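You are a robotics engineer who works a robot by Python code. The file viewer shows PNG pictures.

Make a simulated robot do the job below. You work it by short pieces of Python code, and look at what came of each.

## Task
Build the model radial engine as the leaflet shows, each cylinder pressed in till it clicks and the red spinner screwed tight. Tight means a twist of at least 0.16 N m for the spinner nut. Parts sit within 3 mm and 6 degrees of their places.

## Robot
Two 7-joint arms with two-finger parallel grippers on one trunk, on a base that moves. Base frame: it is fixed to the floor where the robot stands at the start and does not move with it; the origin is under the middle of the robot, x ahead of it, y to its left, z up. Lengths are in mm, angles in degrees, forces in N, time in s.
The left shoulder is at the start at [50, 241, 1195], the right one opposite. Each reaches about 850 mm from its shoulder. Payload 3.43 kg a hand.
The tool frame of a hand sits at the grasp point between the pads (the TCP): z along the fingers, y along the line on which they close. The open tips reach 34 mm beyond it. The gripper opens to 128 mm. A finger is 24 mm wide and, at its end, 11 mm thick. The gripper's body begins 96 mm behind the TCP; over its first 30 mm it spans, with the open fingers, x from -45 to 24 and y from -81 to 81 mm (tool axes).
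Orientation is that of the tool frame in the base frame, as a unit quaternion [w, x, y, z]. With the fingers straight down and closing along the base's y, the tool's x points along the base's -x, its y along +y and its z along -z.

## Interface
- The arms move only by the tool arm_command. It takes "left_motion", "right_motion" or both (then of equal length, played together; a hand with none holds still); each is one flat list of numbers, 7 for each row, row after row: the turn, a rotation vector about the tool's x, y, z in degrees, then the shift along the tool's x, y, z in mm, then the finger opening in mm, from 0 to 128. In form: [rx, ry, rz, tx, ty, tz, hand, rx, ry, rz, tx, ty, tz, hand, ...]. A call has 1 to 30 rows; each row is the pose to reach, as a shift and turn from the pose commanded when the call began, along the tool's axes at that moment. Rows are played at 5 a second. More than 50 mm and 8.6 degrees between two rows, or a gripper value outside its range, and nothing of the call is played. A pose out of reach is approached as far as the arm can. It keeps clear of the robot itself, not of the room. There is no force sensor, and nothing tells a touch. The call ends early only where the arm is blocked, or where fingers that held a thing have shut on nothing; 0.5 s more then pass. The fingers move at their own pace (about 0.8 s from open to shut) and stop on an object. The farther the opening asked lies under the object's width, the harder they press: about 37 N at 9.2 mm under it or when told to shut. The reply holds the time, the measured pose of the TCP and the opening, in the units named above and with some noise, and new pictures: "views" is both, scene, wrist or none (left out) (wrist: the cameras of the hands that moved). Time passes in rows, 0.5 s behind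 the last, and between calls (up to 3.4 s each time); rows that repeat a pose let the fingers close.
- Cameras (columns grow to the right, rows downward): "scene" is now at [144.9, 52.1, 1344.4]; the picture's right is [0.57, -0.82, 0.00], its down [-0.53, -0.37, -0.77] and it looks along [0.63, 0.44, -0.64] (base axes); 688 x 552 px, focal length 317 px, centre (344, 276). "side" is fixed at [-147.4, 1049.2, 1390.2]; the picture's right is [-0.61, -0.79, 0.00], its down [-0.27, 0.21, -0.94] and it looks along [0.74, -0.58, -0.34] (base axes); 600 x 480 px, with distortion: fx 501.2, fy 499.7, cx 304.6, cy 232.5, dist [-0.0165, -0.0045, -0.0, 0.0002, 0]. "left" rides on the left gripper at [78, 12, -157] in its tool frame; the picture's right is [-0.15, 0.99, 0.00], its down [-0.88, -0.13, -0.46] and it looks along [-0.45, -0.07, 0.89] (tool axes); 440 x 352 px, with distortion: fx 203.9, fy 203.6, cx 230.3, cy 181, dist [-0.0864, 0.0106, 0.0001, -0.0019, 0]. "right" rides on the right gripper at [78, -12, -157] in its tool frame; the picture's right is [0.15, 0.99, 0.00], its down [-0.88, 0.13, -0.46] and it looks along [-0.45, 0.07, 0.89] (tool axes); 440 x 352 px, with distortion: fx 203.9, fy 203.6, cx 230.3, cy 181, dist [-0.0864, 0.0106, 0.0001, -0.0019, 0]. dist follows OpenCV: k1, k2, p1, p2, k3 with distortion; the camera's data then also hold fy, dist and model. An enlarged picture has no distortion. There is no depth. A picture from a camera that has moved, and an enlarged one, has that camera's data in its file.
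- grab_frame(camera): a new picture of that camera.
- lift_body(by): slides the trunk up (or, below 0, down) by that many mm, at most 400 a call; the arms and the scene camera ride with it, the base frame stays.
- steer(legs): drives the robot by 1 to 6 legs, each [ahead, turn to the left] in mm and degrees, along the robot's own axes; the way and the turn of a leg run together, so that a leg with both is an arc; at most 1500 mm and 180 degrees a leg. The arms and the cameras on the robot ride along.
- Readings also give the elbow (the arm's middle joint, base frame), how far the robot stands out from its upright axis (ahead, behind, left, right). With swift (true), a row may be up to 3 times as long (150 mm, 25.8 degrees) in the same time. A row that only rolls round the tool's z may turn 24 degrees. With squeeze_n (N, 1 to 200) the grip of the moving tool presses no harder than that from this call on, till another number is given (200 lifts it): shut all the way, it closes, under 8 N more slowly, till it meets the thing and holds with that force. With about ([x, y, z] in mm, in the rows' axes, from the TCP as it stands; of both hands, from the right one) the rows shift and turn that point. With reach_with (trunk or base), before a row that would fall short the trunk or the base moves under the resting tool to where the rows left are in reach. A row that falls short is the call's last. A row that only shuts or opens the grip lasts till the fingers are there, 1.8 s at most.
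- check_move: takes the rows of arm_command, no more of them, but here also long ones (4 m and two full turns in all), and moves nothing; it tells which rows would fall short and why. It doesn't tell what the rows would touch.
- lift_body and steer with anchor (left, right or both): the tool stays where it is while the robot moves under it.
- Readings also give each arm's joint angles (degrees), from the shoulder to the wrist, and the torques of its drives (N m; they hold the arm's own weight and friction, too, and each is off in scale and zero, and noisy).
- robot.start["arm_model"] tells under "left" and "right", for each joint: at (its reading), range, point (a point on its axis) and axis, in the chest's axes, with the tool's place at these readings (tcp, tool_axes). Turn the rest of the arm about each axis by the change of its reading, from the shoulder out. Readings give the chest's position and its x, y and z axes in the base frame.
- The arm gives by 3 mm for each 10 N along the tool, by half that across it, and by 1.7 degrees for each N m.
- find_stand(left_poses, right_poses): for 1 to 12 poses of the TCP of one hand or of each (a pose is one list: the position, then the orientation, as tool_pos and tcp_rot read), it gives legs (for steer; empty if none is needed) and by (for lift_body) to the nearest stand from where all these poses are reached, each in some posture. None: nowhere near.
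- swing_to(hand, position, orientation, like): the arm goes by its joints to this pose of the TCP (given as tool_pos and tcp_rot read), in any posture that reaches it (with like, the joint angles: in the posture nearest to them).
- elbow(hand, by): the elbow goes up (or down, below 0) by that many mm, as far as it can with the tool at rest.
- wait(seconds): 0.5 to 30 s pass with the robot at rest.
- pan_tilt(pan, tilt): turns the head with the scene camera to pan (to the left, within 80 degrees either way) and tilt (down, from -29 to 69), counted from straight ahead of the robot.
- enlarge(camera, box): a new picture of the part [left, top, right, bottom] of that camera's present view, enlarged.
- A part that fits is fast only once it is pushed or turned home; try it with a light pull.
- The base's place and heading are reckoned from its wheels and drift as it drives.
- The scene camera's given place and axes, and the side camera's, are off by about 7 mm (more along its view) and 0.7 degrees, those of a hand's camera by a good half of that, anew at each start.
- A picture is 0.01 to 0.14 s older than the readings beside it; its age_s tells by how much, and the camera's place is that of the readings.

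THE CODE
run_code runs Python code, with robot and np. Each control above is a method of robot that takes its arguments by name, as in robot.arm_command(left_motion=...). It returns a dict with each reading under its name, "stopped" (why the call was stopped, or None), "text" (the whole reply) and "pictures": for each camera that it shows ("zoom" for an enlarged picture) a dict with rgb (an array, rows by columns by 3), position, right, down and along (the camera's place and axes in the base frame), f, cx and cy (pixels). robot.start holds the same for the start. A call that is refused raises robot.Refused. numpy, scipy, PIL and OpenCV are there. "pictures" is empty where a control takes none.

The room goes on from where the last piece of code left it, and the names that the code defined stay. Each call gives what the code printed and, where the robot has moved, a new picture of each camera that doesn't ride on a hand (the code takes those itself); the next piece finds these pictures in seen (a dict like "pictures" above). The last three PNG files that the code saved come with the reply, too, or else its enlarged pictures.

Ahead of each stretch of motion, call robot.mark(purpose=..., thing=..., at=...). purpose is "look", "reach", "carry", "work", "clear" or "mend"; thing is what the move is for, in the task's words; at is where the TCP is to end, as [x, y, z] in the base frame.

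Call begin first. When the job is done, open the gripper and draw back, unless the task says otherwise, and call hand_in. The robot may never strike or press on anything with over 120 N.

Request:
begin()

```text
The code runs in /workdir/runs/start0.
t: 0.0
left_tool_pos: [214.8, 304.6, 1174.9]
left_tcp_rot: [0.0, 0.0, 1.0, -0.001]
left_opening: 128.1
left_joint angles: [28.6, 129.0, 10.7, 133.1, -35.7, 93.4, -141.9]
left_joint torques: [1.04, 5.58, 1.38, -5.0, -0.02, -0.1, 0.08]
left_elbow: [-25.9, 480.0, 1376.7]
right_tool_pos: [372.5, 23.5, 1197.3]
right_tcp_rot: [0.001, 0.0, 1.0, 0.0]
right_opening: 128.1
right_joint angles: [111.2, 5.0, -70.5, 83.9, 110.3, -112.1, 86.7]
right_joint torques: [12.81, 0.57, 5.06, -2.15, 0.1, 0.08, 0.0]
right_elbow: [341.4, -248.0, 1315.7]
trunk travel left (down, up): [-366.0, 35.0]
robot x, y, heading: [-0.4, -1.0, -0.1]
stands out: [417.0, 280.0, 554.0, 312.0]
chest position: [0.6, 0.3, 1194.6]
chest axes: [[1.0, 0.0, 0.0], [0.0, 1.0, 0.0], [0.0, 0.0, 1.0]]
head pan, tilt: [34.8, 40.0]
at 0 s; pictures: scene, side
```

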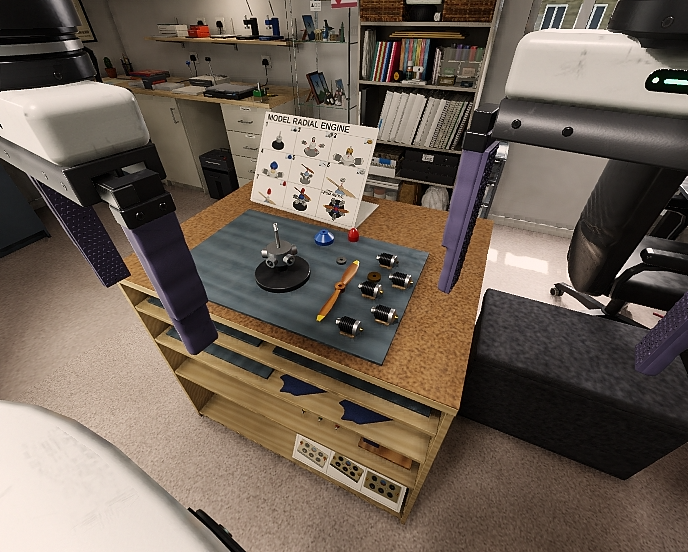

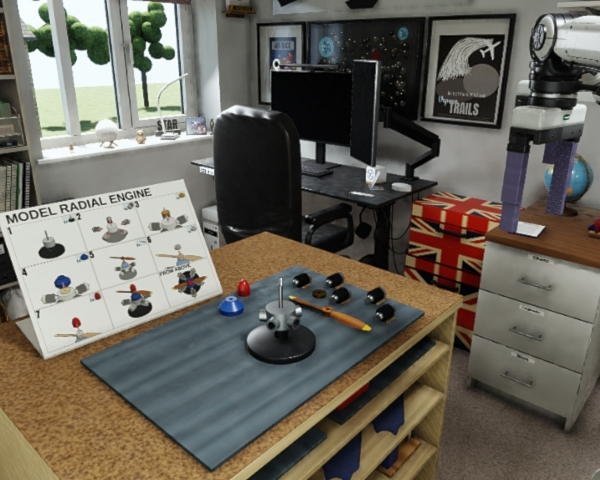

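```python
from PIL import Image
import json
print({k:(v if k not in('pictures',) else list(v.keys())) for k,v in robot.start.items()})
def sv(p,name):
    Image.fromarray(p['rgb']).save(name)
r=robot.enlarge(camera='scene',box=[245,105,385,235]); print(r['text']); print(r['pictures']['zoom']['rgb'].shape); sv(r['pictures']['zoom'],'a.png')
r=robot.enlarge(camera='side',box=[0,175,230,365]); sv(r['pictures']['zoom'],'b.png')
r=robot.enlarge(camera='scene',box=[240,210,430,350]); sv(r['pictures']['zoom'],'c.png')
```

```text
{'stopped': None, 'text': 't: 0.0\nleft_tool_pos: [214.8, 304.6, 1174.9]\nleft_tcp_rot: [0.0, 0.0, 1.0, -0.001]\nleft_opening: 128.1\nleft_joint angles: [28.6, 129.0, 10.7, 133.1, -35.7, 93.4, -141.9]\nleft_joint torques: [1.04, 5.58, 1.38, -5.0, -0.02, -0.1, 0.08]\nleft_elbow: [-25.9, 480.0, 1376.7]\nright_tool_pos: [372.5, 23.5, 1197.3]\nright_tcp_rot: [0.001, 0.0, 1.0, 0.0]\nright_opening: 128.1\nright_joint angles: [111.2, 5.0, -70.5, 83.9, 110.3, -112.1, 86.7]\nright_joint torques: [12.81, 0.57, 5.06, -2.15, 0.1, 0.08, 0.0]\nright_elbow: [341.4, -248.0, 1315.7]\ntrunk travel left (down, up): [-366.0, 35.0]\nrobot x, y, heading: [-0.4, -1.0, -0.1]\nstands out: [417.0, 280.0, 554.0, 312.0]\nchest position: [0.6, 0.3, 1194.6]\nchest axes: [[1.0, 0.0, 0.0], [0.0, 1.0, 0.0], [0.0, 0.0, 1.0]]\nhead pan, tilt: [34.8, 40.0]', 't': 0.0, 'left_tool_pos': [214.8, 304.6, 1174.9], 'left_tcp_rot': [0.0, 0.0, 1.0, -0.001], 'left_opening': 128.1, 'left_joint angles': [28.6, 129.0, 10.7, 133.1, -35.7, 93.4, -141.9], 'left_joint torques': [1.04, 5.58, 1.38, -5.0, -0.02, -0.1, 0.08], 'left_elbow': [-25.9, 480.0, 1376.7], 'right_tool_pos': [372.5, 23.5, 1197.3], 'right_tcp_rot': [0.001, 0.0, 1.0, 0.0], 'right_opening': 128.1, 'right_joint angles': [111.2, 5.0, -70.5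, 83.9, 110.3, -112.1, 86.7], 'right_joint torques': [12.81, 0.57, 5.06, -2.15, 0.1, 0.08, 0.0], 'right_elbow': [341.4, -248.0, 1315.7], 'trunk travel left (down, up)': [-366.0, 35.0], 'robot x, y, heading': [-0.4, -1.0, -0.1], 'stands out': [417.0, 280.0, 554.0, 312.0], 'chest position': [0.6, 0.3, 1194.6], 'chest axes': [[1.0, 0.0, 0.0], [0.0, 1.0, 0.0], [0.0, 0.0, 1.0]], 'head pan, tilt': [34.8, 40.0], 'pictures': ['scene', 'right', 'left', 'side'], 'arm_model': {'left': {'at': [28.61, 128.96, 10.71, 133.06, -35.65, 93.4, -141.87], 'range': [[-66.0, 170.0], [-23.0, 147.0], [-147.0, 147.0], [2.0, 144.0], [-164.0, 164.0], [-115.0, 115.0], [-172.0, 172.0]], 'point': [[50.0, 176.7, 0.0], [50.0, 241.1, 0.0], [22.0, 313.5, 51.3], [-27.5, 479.9, 183.1], [54.3, 430.5, 205.0], [214.5, 304.8, 217.2], [214.6, 304.7, 162.2]], 'axis': [[0.0, -1.0, 0.0], [0.8779, 0.0, 0.4789], [0.3011, -0.7776, -0.552], [0.529, 0.6179, -0.5817], [-0.7853, 0.6162, -0.0596], [0.6173, 0.7867, 0.0001], [-0.0003, 0.0001, 1.0]], 'slides': [False, False, False, False, False, False, False], 'tcp': [214.6, 304.7, -18.8], 'tool_axes': [[-1.0, -0.0002, -0.0003], [-0.0002, 1.0, -0.0001], [0.0003, -0.0001, -1.0]]}, 'right': {'at': [111.19, 4.95, -70.51, 83.9, 110.34, -112.13, 86.65], 'range': [[-66.0, 170.0], [-23.0, 147.0], [-147.0, 147.0], [2.0, 144.0], [-164.0, 164.0], [-115.0, 115.0], [-172.0, 172.0]], 'point': [[50.0, -176.8, 0.0], [50.0, -241.2, 0.0], [136.4, -249.2, 33.5], [337.1, -249.1, 118.5], [360.8, -164.1, 161.1], [371.9, 24.6, 237.9], [371.9, 24.6, 182.9]], 'axis': [[0.0, -1.0, 0.0], [0.3615, 0.0, -0.9324], [0.9289, -0.0863, 0.3602], [-0.3677, -0.3323, 0.8685], [0.0541, 0.9247, 0.3768], [0.9983, -0.0585, 0.0], [0.0, 0.0, -1.0]], 'slides': [False, False, False, False, False, False, False], 'tcp': [371.9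, 24.6, 1.9], 'tool_axes': [[-1.0, 0.0001, 0.0], [0.0001, 1.0, 0.0], [0.0, 0.0, -1.0]]}}}
4.25 times; it has an f, cx and cy of its own
(552, 688, 3)
at 0 s; pictures: a.png, b.png, c.png
```

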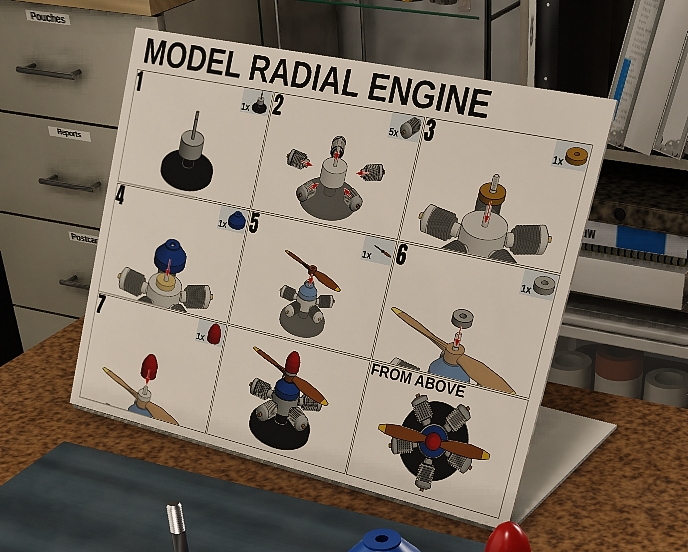

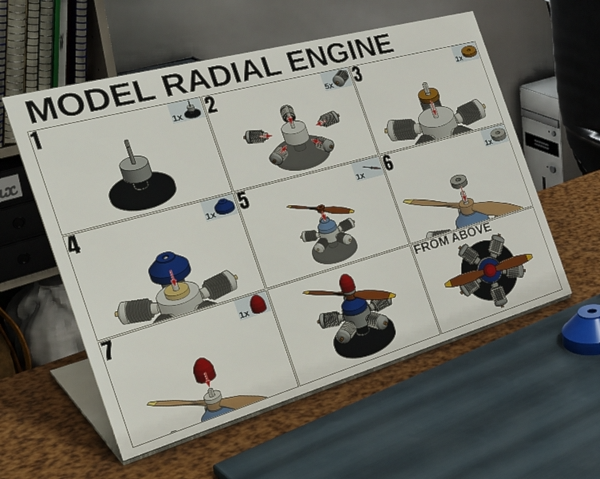

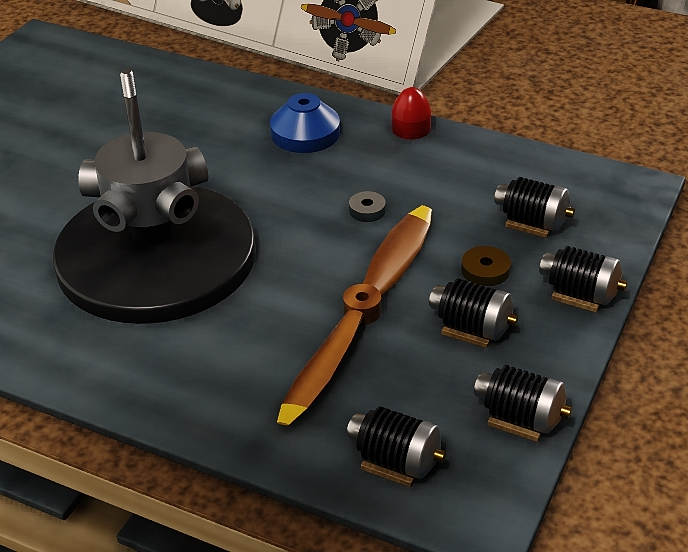

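```python
def zoom(cam,box,name=None):
    r=robot.enlarge(camera=cam,box=box); p=r['pictures']['zoom']
    if name: sv(p,name)
    return p
def up(p,name,s=2):
    im=Image.fromarray(p['rgb']); im.resize((int(im.width*s),int(im.height*s)),Image.LANCZOS).save(name)
up(zoom('scene',[285,120,385,200]),'a.png')
up(zoom('scene',[245,150,345,230]),'b.png')
up(zoom('side',[120,240,220,320]),'c.png')
```

```text
at 0 s; pictures: a.png, b.png, c.png
```

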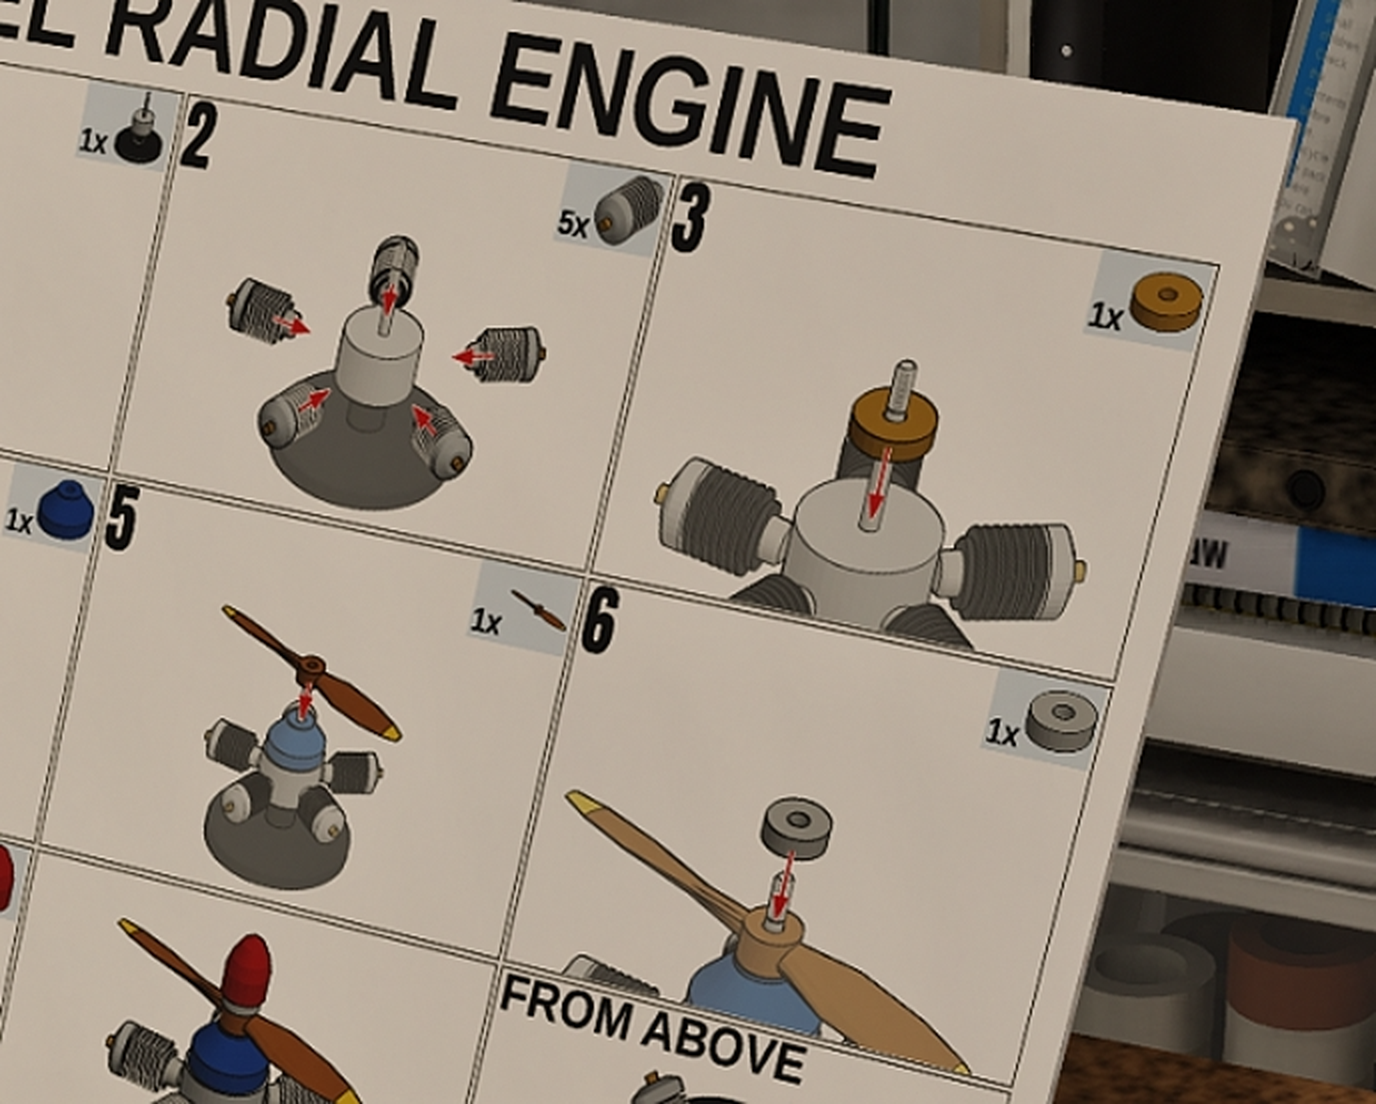

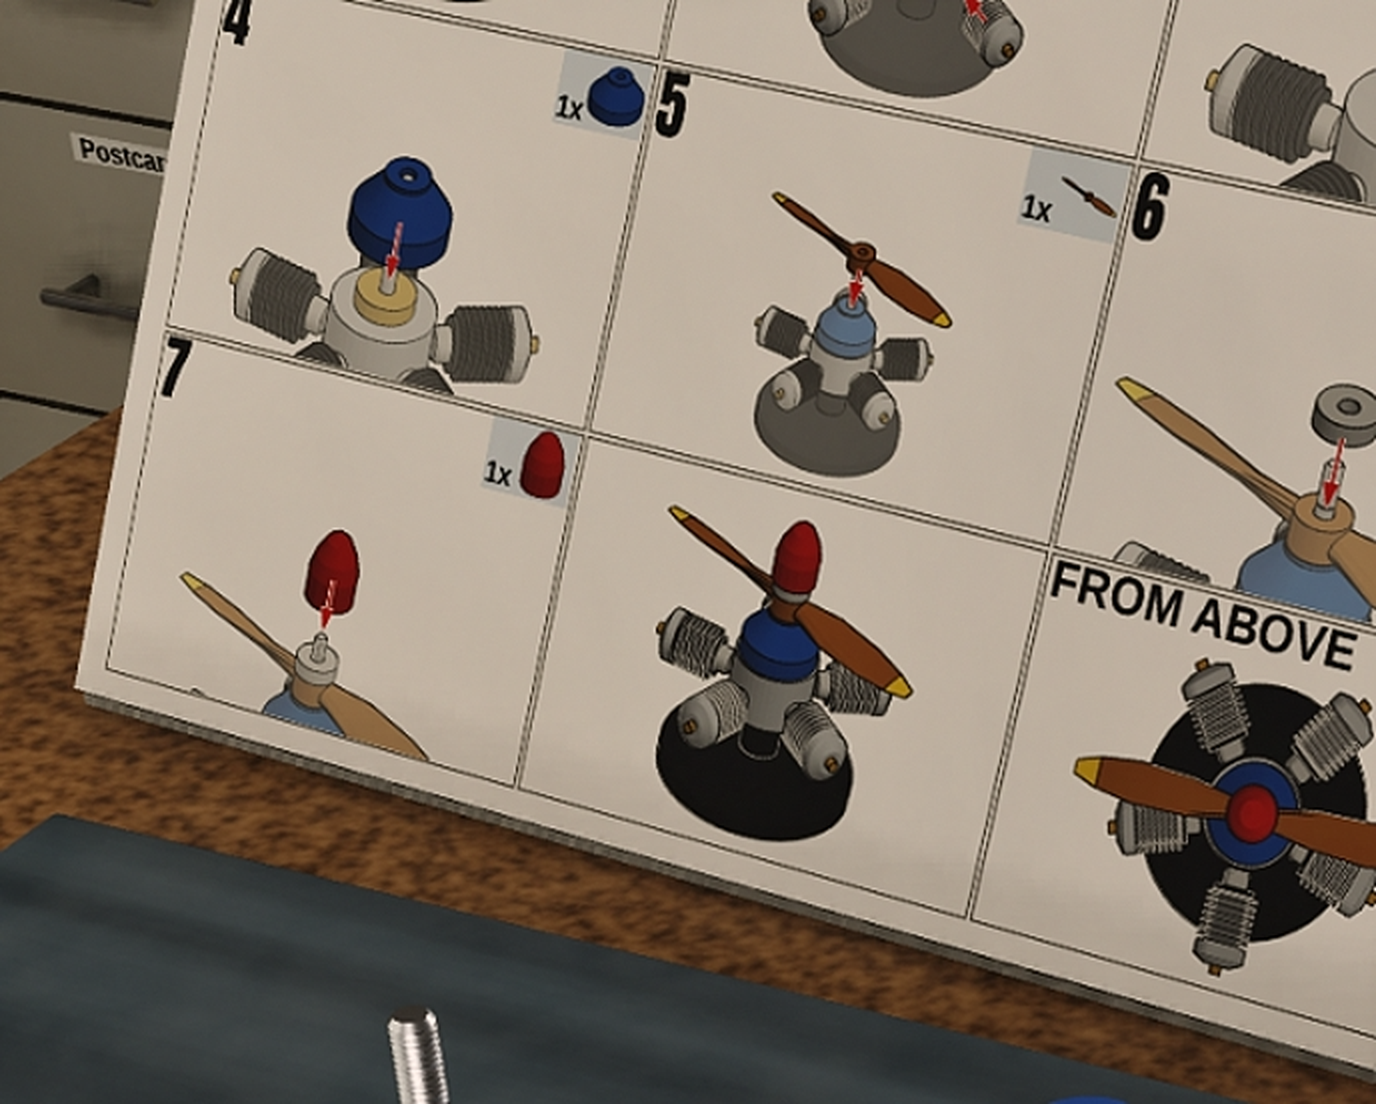

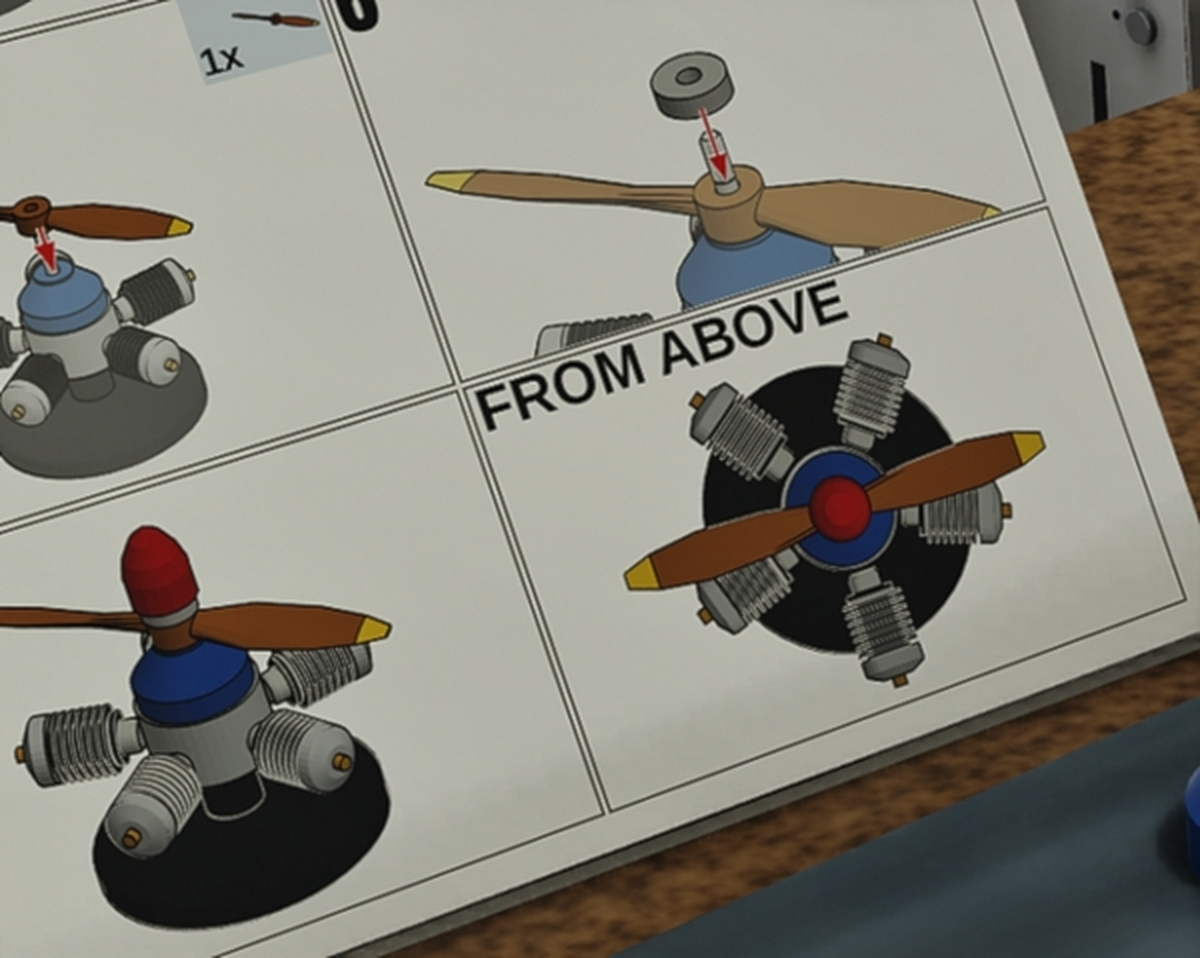

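```python
Z={}
Z['sc_stand']=zoom('scene',[230,212,345,304]); up(Z['sc_stand'],'a.png')
Z['si_stand']=zoom('side',[225,270,345,366]); up(Z['si_stand'],'b.png')
Z['si_parts']=zoom('side',[285,255,405,351]); up(Z['si_parts'],'c.png')
for k,p in Z.items(): print(k,{a:b for a,b in p.items() if a!='rgb'})
for k,p in robot.start['pictures'].items(): print(k,{a:b for a,b in p.items() if a!='rgb'})
```

```text
sc_stand {'position': array([ 144.9,   52.1, 1344.4]), 'right': array([ 0.5703, -0.8215,  0.    ]), 'down': array([-0.5279, -0.3665, -0.7662]), 'along': array([ 0.6294,  0.4369, -0.6426]), 'f': 1893.9, 'cx': 682.0, 'cy': 383.7, 'age_s': 0.026}
si_stand {'position': array([-147.4, 1049.2, 1390.2]), 'right': array([-0.6123, -0.7906,  0.    ]), 'down': array([-0.2678,  0.2074, -0.9409]), 'along': array([ 0.7439, -0.5761, -0.3387]), 'f': 2486.6, 'cx': 397.4, 'cy': -186.7, 'age_s': 0.051}
si_parts {'position': array([-147.4, 1049.2, 1390.2]), 'right': array([-0.6123, -0.7906,  0.    ]), 'down': array([-0.2678,  0.2074, -0.9409]), 'along': array([ 0.7439, -0.5761, -0.3387]), 'f': 2488.8, 'cx': 99.1, 'cy': -112.3, 'age_s': 0.051}
scene {'position': array([ 144.9,   52.1, 1344.4]), 'right': array([ 0.5703, -0.8215,  0.    ]), 'down': array([-0.5279, -0.3665, -0.7662]), 'along': array([ 0.6294,  0.4369, -0.6426]), 'f': 316.6, 'cx': 344.0, 'cy': 276.0, 'age_s': 0.026}
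right {'position': array([ 295.9,   12.1, 1353.2]), 'right': array([-0.1467,  0.9891,  0.0011]), 'down': array([0.8797, 0.13  , 0.4572]), 'along': array([ 0.4521,  0.0681, -0.8893]), 'f': 203.9, 'cx': 230.3, 'cy': 181.0, 'fy': 203.6, 'dist': array([-0.0864,  0.0106,  0.0001, -0.0019,  0.    ]), 'model': 'radial', 'age_s': 0.041}
left {'position': array([ 137.6,  316.8, 1333.3]), 'right': array([1.463e-01, 9.893e-01, 9.000e-04]), 'down': array([ 0.88  , -0.1306,  0.4566]), 'along': array([ 0.4519, -0.066 , -0.8897]), 'f': 203.9, 'cx': 230.3, 'cy': 181.0, 'fy': 203.6, 'dist': array([-0.0864,  0.0106,  0.0001, -0.0019,  0.    ]), 'model': 'radial', 'age_s': 0.053}
side {'position': array([-147.4, 1049.2, 1390.2]), 'right': array([-0.6123, -0.7906,  0.    ]), 'down': array([-0.2678,  0.2074, -0.9409]), 'along': array([ 0.7439, -0.5761, -0.3387]), 'f': 501.2, 'cx': 304.6, 'cy': 232.5, 'fy': 499.7, 'dist': array([-0.0165, -0.0045, -0.    ,  0.0002,  0.    ]), 'model': 'radial', 'age_s': 0.051}
at 0 s; pictures: a.png, b.png, c.png
```

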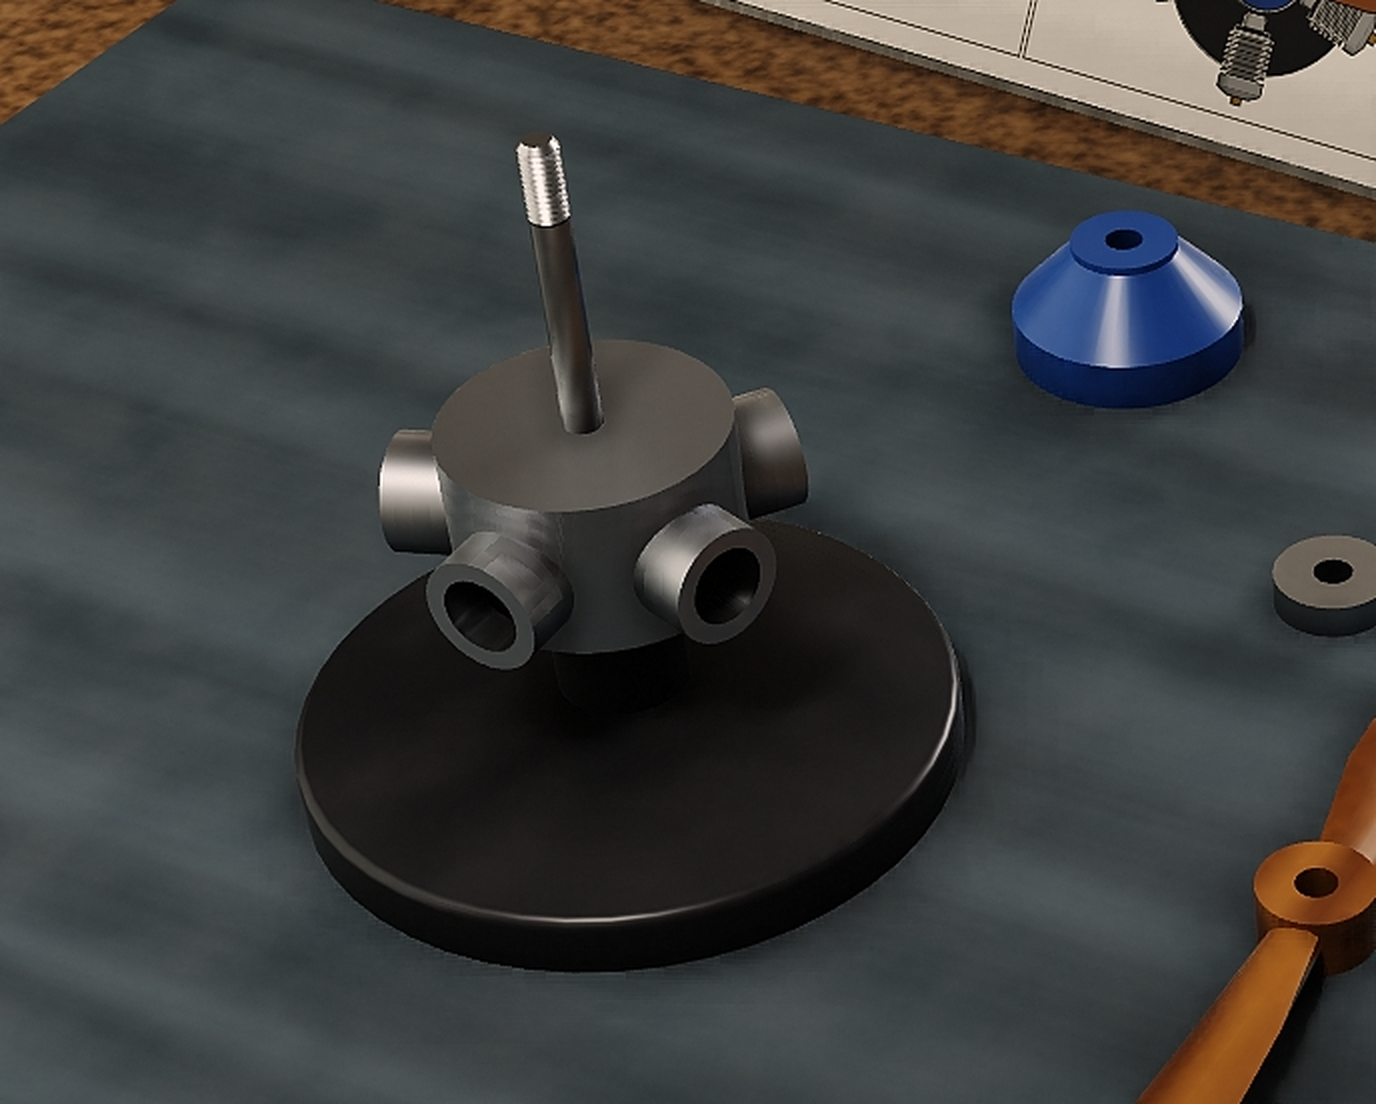

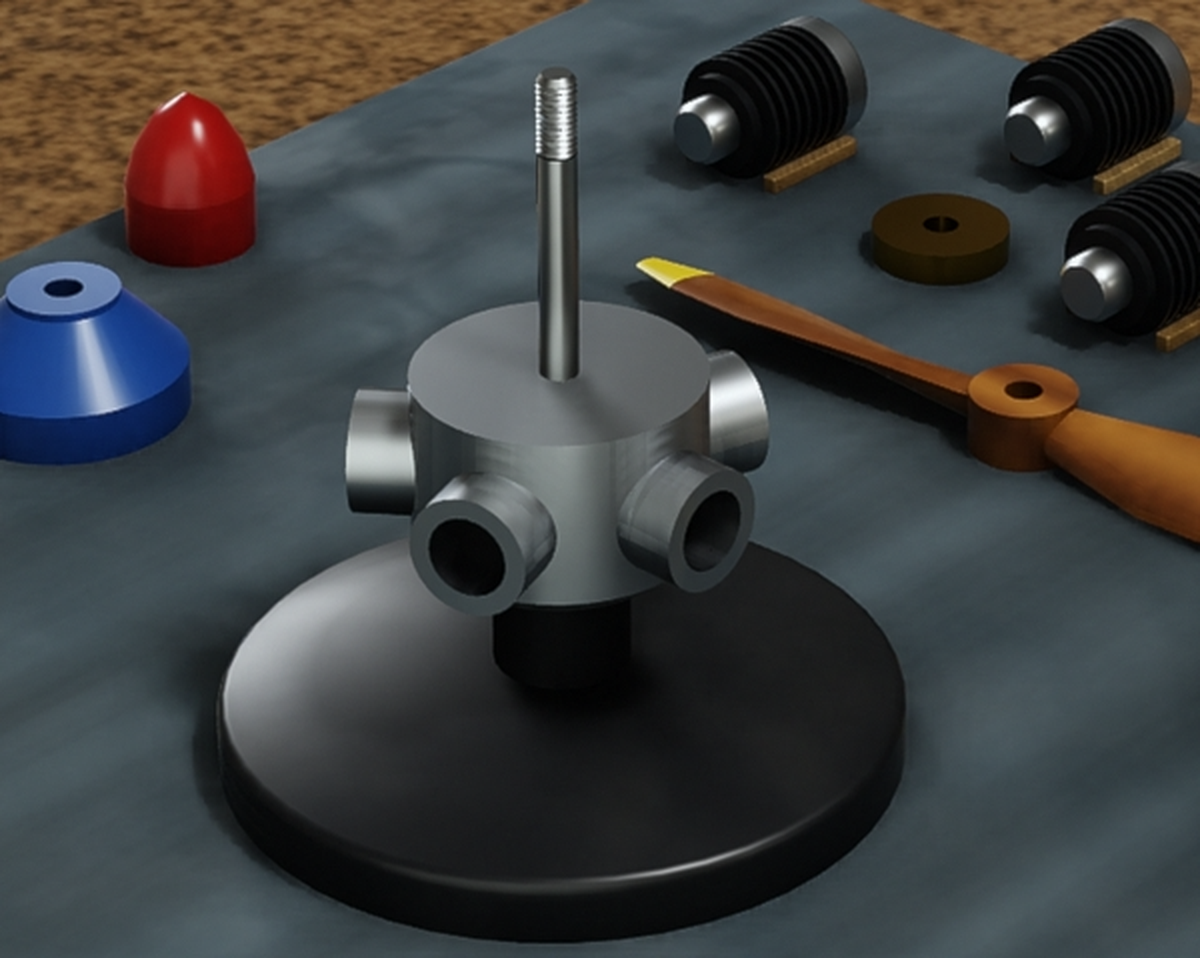

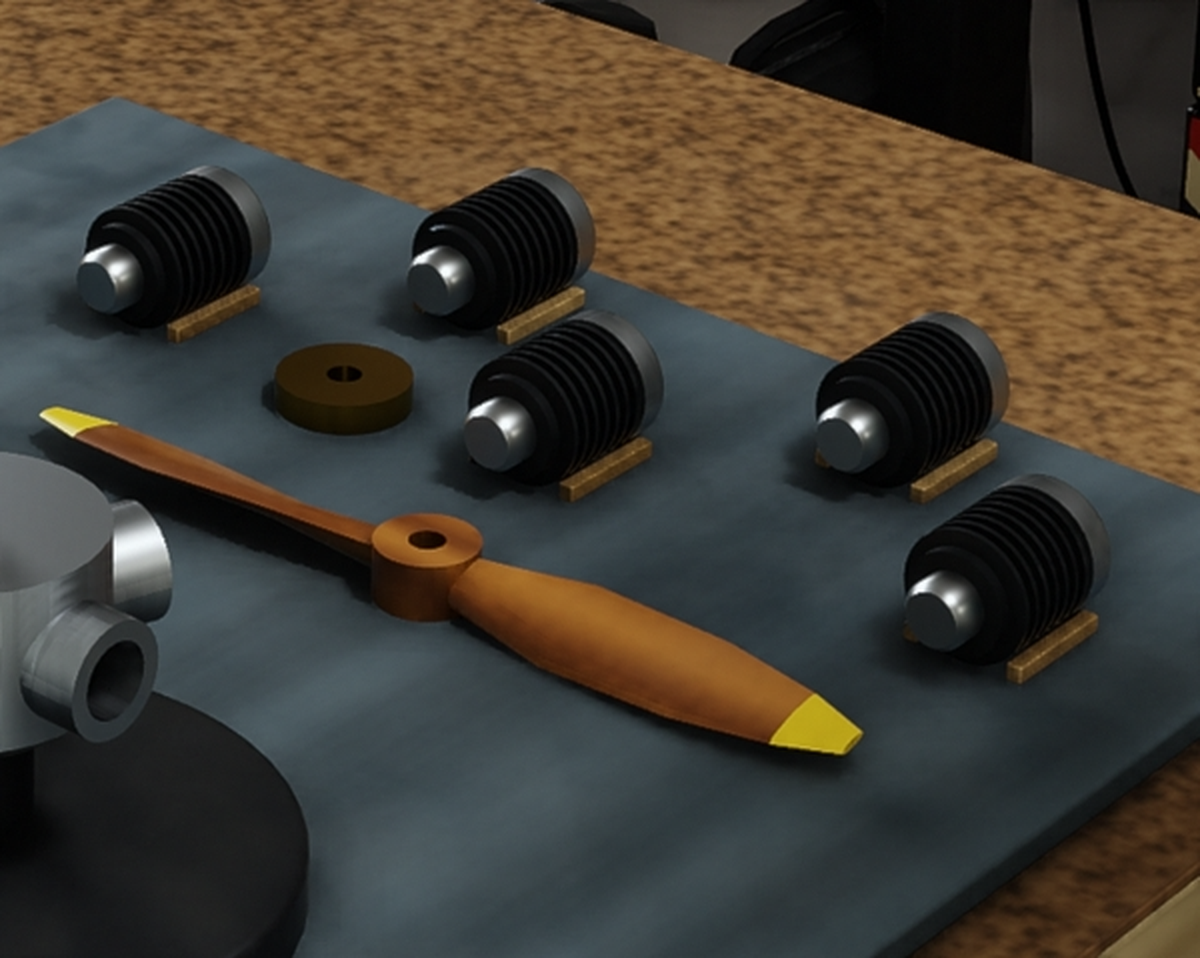

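```python
Z['sc_parts']=zoom('scene',[308,245,423,342]); up(Z['sc_parts'],'a.png')
up(robot.start['pictures']['right'],'b.png',2.5)
up(robot.start['pictures']['left'],'c.png',2.5)
```

```text
at 0 s; pictures: a.png, b.png, c.png
```

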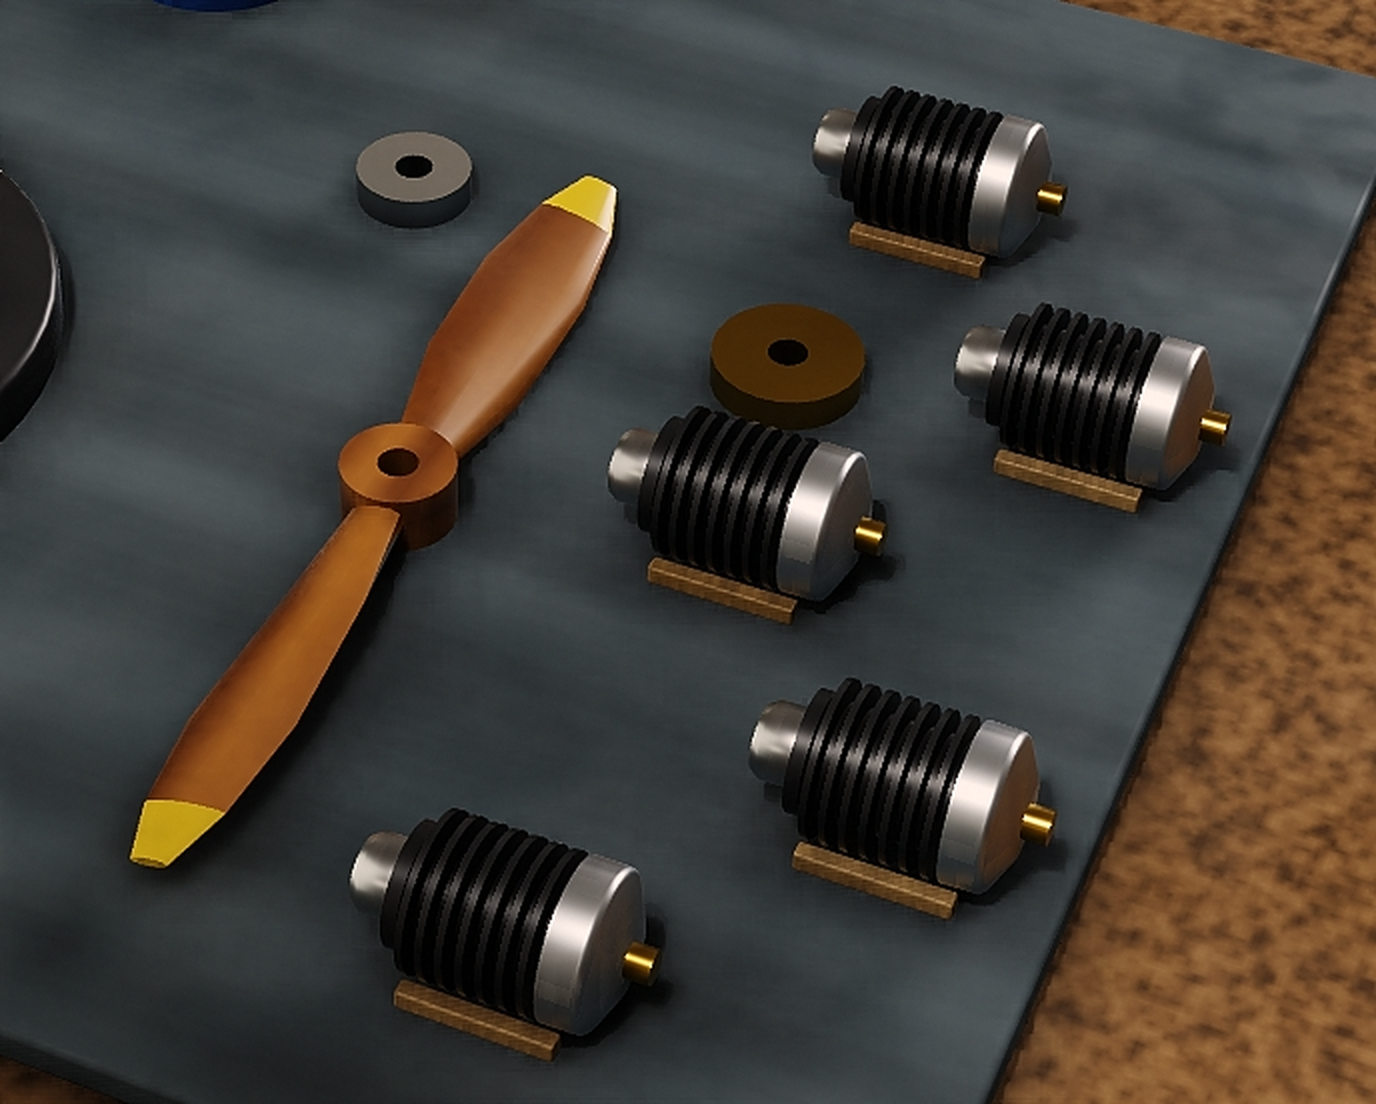

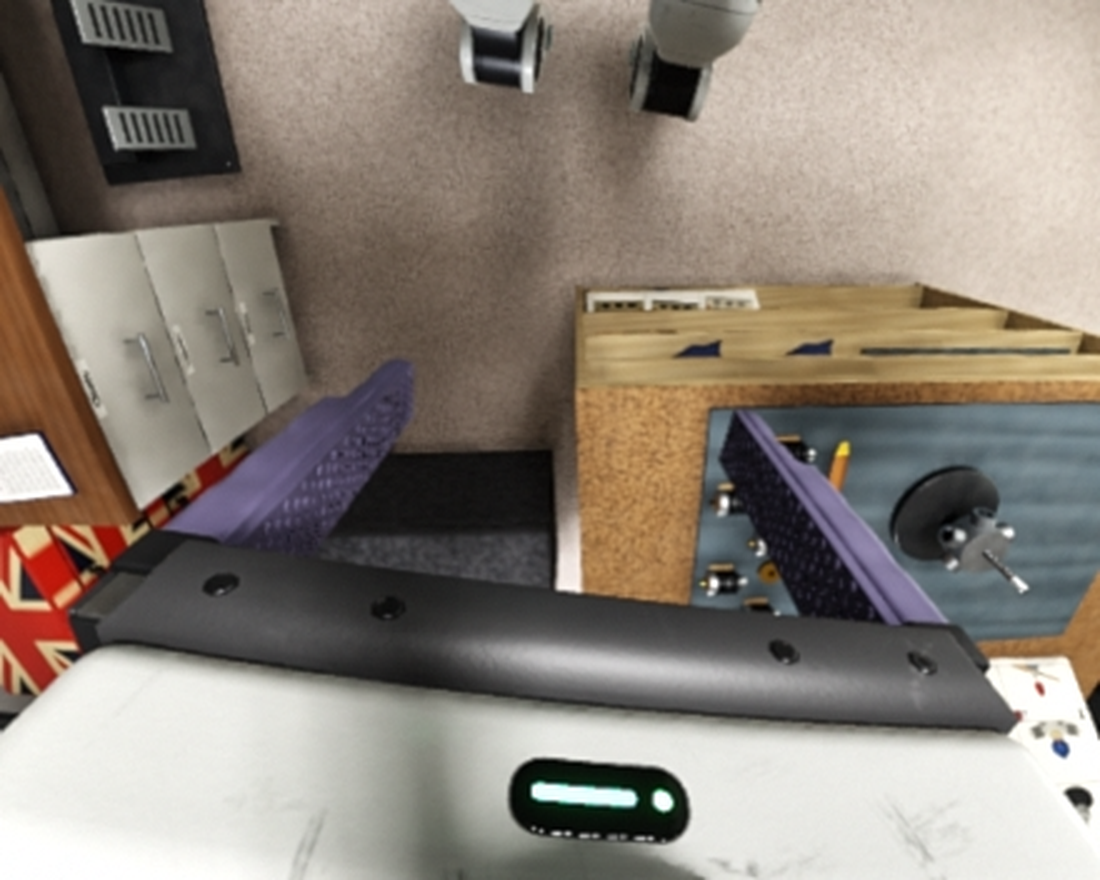

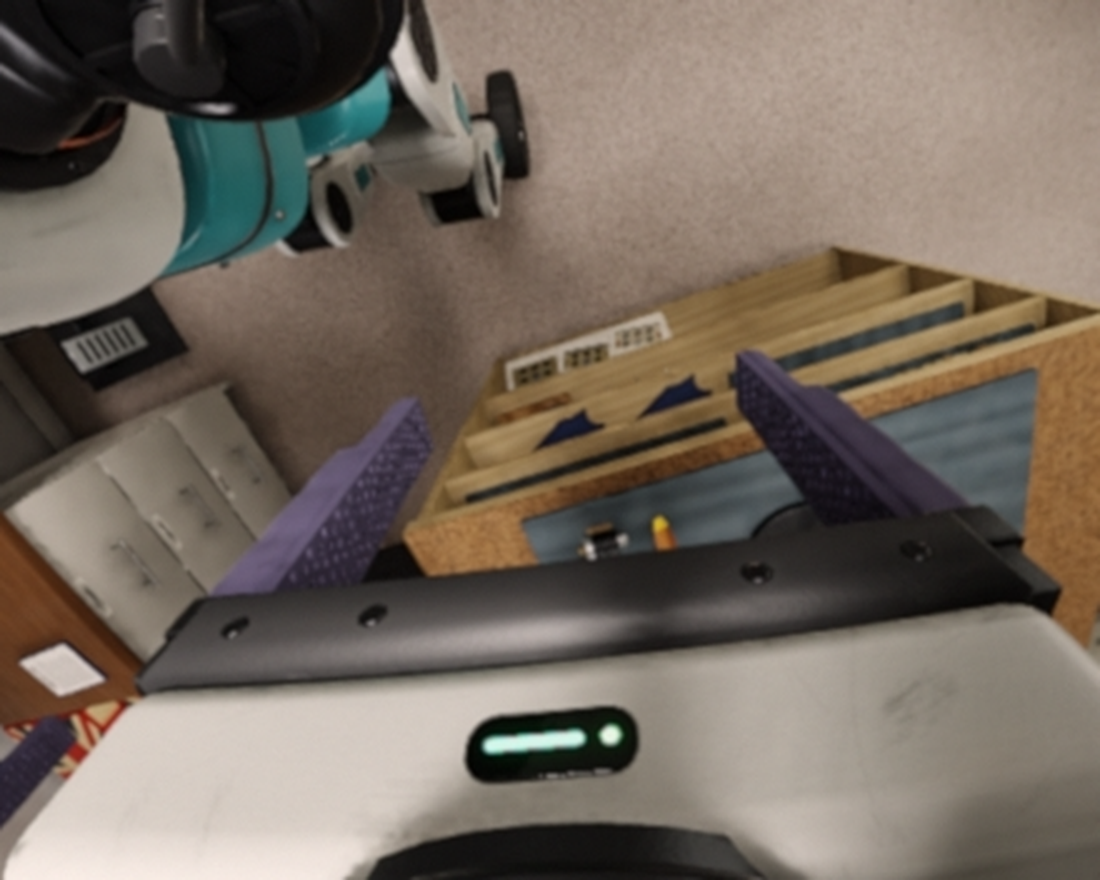

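```python
import cv2
from scipy.spatial.transform import Rotation as Rot
from scipy.optimize import least_squares
np.set_printoptions(precision=2,suppress=True,linewidth=160)
def ray(p,uv):
    u,v=uv
    if 'dist' in p:
        K=np.array([[p['f'],0,p['cx']],[0,p['fy'],p['cy']],[0,0,1]])
        x,y=cv2.undistortPointsIter(np.array([[[u,v]]],float),K,np.array(p['dist'],float),None,None,(3,50,1e-9))[0,0]
    else:
        x=(u-p['cx'])/p['f']; y=(v-p['cy'])/p['f']
    d=p['along']+x*p['right']+y*p['down']
    return np.array(p['position'],float),d/np.linalg.norm(d)
def proj(p,P):
    P=np.atleast_2d(P)-p['position']
    z=P@p['along']; x=P@p['right']/z; y=P@p['down']/z
    if 'dist' in p:
        k1,k2,p1,p2,k3=p['dist']; r2=x*x+y*y; s=1+k1*r2+k2*r2*r2+k3*r2**3
        x,y=x*s+2*p1*x*y+p2*(r2+2*x*x), y*s+p1*(r2+2*y*y)+2*p2*x*y
    return np.stack([p['cx']+p['f']*x,p['cy']+p.get('fy',p['f'])*y],-1)
def tri(rays):
    A=np.zeros((3,3));b=np.zeros(3)
    for o,d in rays:
        M=np.eye(3)-np.outer(d,d);A+=M;b+=M@o
    P=np.linalg.solve(A,b)
    return P,[round(float(np.linalg.norm(np.cross(P-o,d))),2) for o,d in rays]
def onz(p,uv,z):
    o,d=ray(p,uv); return o+d*(z-o[2])/d[2]
def h(*a): return np.array(a)/2
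pairs={'shafttop':(('sc_stand',(538,140)),('si_stand',(556,74))),
'casetop':(('sc_stand',(583,425)),('si_stand',(559,372))),
'blue':(('sc_stand',(1124,239)),('si_stand',(64,288))),
'prop':(('sc_parts',(398,461)),('si_parts',(427,540))),
'brown':(('sc_parts',(788,352)),('si_parts',(344,373))),
'proptipnear':(('sc_parts',(148,862)),('si_parts',(853,745))),
'proptipfar':(('sc_parts',(602,182)),('si_parts',(46,411))),
'railA':(('sc_parts',(394,987)),('si_parts',(1020,668))),
'railB':(('sc_parts',(553,1044)),('si_parts',(1097,615))),
}
for k,v in pairs.items():
    print(k,*tri([ray(Z[a],h(*b)) for a,b in v]))
```

```text
shafttop [577.62 543.75 974.59] [5.23, 5.23]
casetop [577.76 543.66 908.81] [5.67, 5.67]
blue [765.05 552.53 853.48] [5.72, 5.72]
prop [615.12 388.53 836.89] [5.92, 5.92]
brown [701.17 342.46 830.47] [6.26, 6.26]
proptipnear [500.11 365.65 829.7 ] [5.91, 5.91]
proptipfar [731.44 411.58 829.35] [6.24, 6.24]
railA [503.53 310.26 827.34] [5.96, 5.96]
railB [509.52 278.77 827.02] [6.06, 6.06]
at 0 s; pictures: none, as the robot has not moved
```

```python
S0=robot.start['pictures']
# side camera is above or below? look at per-camera ray offsets
for k in ['shafttop','prop']:
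    v=pairs[k]; rs=[ray(Z[a],h(*b)) for a,b in v]; P,_=tri(rs)
    for o,d in rs: print(k,o+d*((P-o)@d))
zt=820
for n,uv in dict(cornerR=(458,409),cornerL=(121,283),backR=(494,220),matFR=(381,365),matBR=(429,252),matBL=(248,209),leafL=(250,202),leafR=(353,229)).items():
    print(n,onz(S0['scene'],uv,zt))
print('floor corner',onz(S0['scene'],(404,521),0),onz(S0['scene'],(199,413),0))
print('bench',onz(S0['scene'],(627,479),0),onz(S0['scene'],(459,414),0))
for uv in [(500,88),(665,118)]:
    print('caster',onz(S0['right'],np.array(uv)/2.5,40),onz(S0['right'],np.array(uv)/2.5,100))
for uv in [(460,222),(310,250),(515,178),(500,72)]:
    print('wheel',onz(S0['left'],np.array(uv)/2.5,40),onz(S0['left'],np.array(uv)/2.5,100))
print('table floor r cam',onz(S0['right'],np.array((578,288))/2.5,0),onz(S0['right'],np.array((920,285))/2.5,0))
print('drawer floor r cam',onz(S0['right'],np.array((275,222))/2.5,0),onz(S0['right'],np.array((308,388))/2.5,0))
for n,uv in dict(c1=(643,962),c2=(1040,825),c3=(872,535),c4=(1217,427),c5=(1053,198)).items():
    print(n,'plug',onz(Z['sc_parts'],h(*uv),842))
print('grey',onz(Z['sc_parts'],h(414,166),833),'red',onz(S0['scene'],(353.5,238),828))
up(robot.grab_frame(camera='scene')['pictures']['scene'],'a.png')
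```

```text
shafttop [574.71 543.04 970.3 ]
shafttop [580.54 544.47 978.87]
prop [611.16 387.5  832.61]
prop [619.08 389.57 841.17]
cornerR [478.19  45.11 820.  ]
cornerL [316.67 853.1  820.  ]
backR [1171.8   168.46  820.  ]
matFR [479.62 197.48 820.  ]
matBR [882.83 271.12 820.  ]
matBL [765.06 885.5  820.  ]
leafL [805.01 919.25 820.  ]
leafR [862.78 516.11 820.  ]
floor corner [502.86  49.49   0.  ] [337.8  955.42   0.  ]
bench [1094.25 -579.16    0.  ] [979.77  22.85   0.  ]
caster [  97.69 -182.38   40.  ] [ 106.75 -173.49  100.  ]
caster [101.36 187.51  40.  ] [110.25 179.5  100.  ]
wheel [150.16  41.25  40.  ] [149.58  54.03 100.  ]
wheel [ 149.42 -337.94   40.  ] [ 148.87 -307.57  100.  ]
wheel [ 77.21 187.63  40.  ] [ 80.01 193.63 100.  ]
wheel [-135.61  195.96   40.  ] [-122.94  201.57  100.  ]
table floor r cam [510.23  51.59   0.  ] [349.52 954.68   0.  ]
drawer floor r cam [ 448.59 -726.55    0.  ] [ 890.  -672.4    0. ]
c1 plug [516.92 266.41 842.  ]
c2 plug [587.57 223.03 842.  ]
c3 plug [639.36 288.5  842.  ]
c4 plug [710.35 245.1  842.  ]
c5 plug [761.78 310.53 842.  ]
grey [698.1  444.47 833.  ] red [810.64 479.97 828.  ]
at 0 s; pictures: a.png
```

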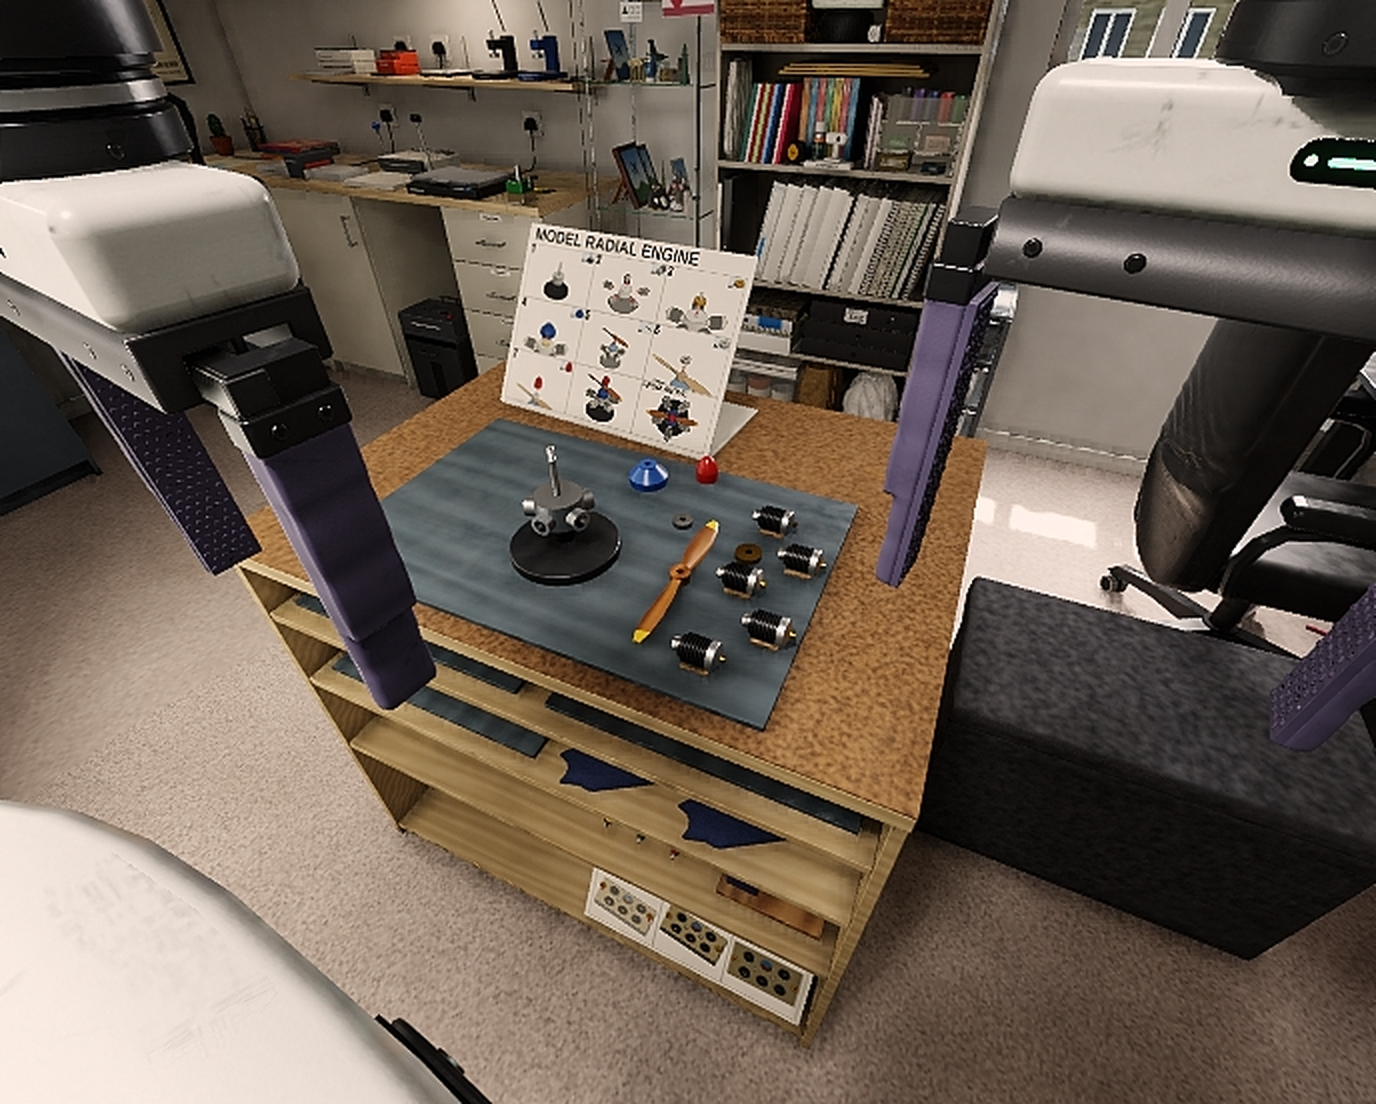

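```python
Z['l_base']=zoom('left',[40,0,240,160]); up(Z['l_base'],'a.png',2)
Z['r_base']=zoom('right',[150,0,330,144]); up(Z['r_base'],'b.png',2)
AM=robot.start['arm_model']
def fk(hand,q,allp=False):
    m=AM[hand]; T=np.eye(4); pts=[]
    for i in range(7):
        p=np.array(m['point'][i]); a=np.array(m['axis'][i]); a=a/np.linalg.norm(a)
        pts.append(T[:3,:3]@p+T[:3,3])
        R=Rot.from_rotvec(a*np.radians(q[i]-m['at'][i])).as_matrix()
        Ti=np.eye(4);Ti[:3,:3]=R;Ti[:3,3]=p-R@p
        T=T@Ti
    P=T[:3,:3]@np.array(m['tcp'])+T[:3,3]; R=T[:3,:3]@np.array(m['tool_axes']).T
    return (P,R,pts) if allp else (P,R)
def Rdown(yaw):
    # tool x points along heading yaw (deg, base), z down
    c,s=np.cos(np.radians(yaw)),np.sin(np.radians(yaw))
    x=np.array([c,s,0]);z=np.array([0,0,-1.]);return np.stack([x,np.cross(z,x),z],1)
def quat(R):
    q=Rot.from_matrix(R).as_quat(); return [float(q[3]),float(q[0]),float(q[1]),float(q[2])]
def q2R(q): return Rot.from_quat([q[1],q[2],q[3],q[0]]).as_matrix()
print(quat(Rdown(180)))
poses=[[810,480,860]+quat(Rdown(191)),[765,552,860]+quat(Rdown(191)),[578,544,1040]+quat(Rdown(191)),[512,300,860]+quat(Rdown(101)),[756,345,860]+quat(Rdown(101)),[565,615,910]+quat(Rdown(281))]
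print(robot.find_stand(right_poses=poses)['text'])
```

```text
[0.0, 6.123233995736766e-17, 1.0, 0.0]
legs: [[0.0, 81.9], [530.3, 0.0], [0.0, -21.9]]
by: 0.0
at 0 s; pictures: scene, side, a.png, b.png
```

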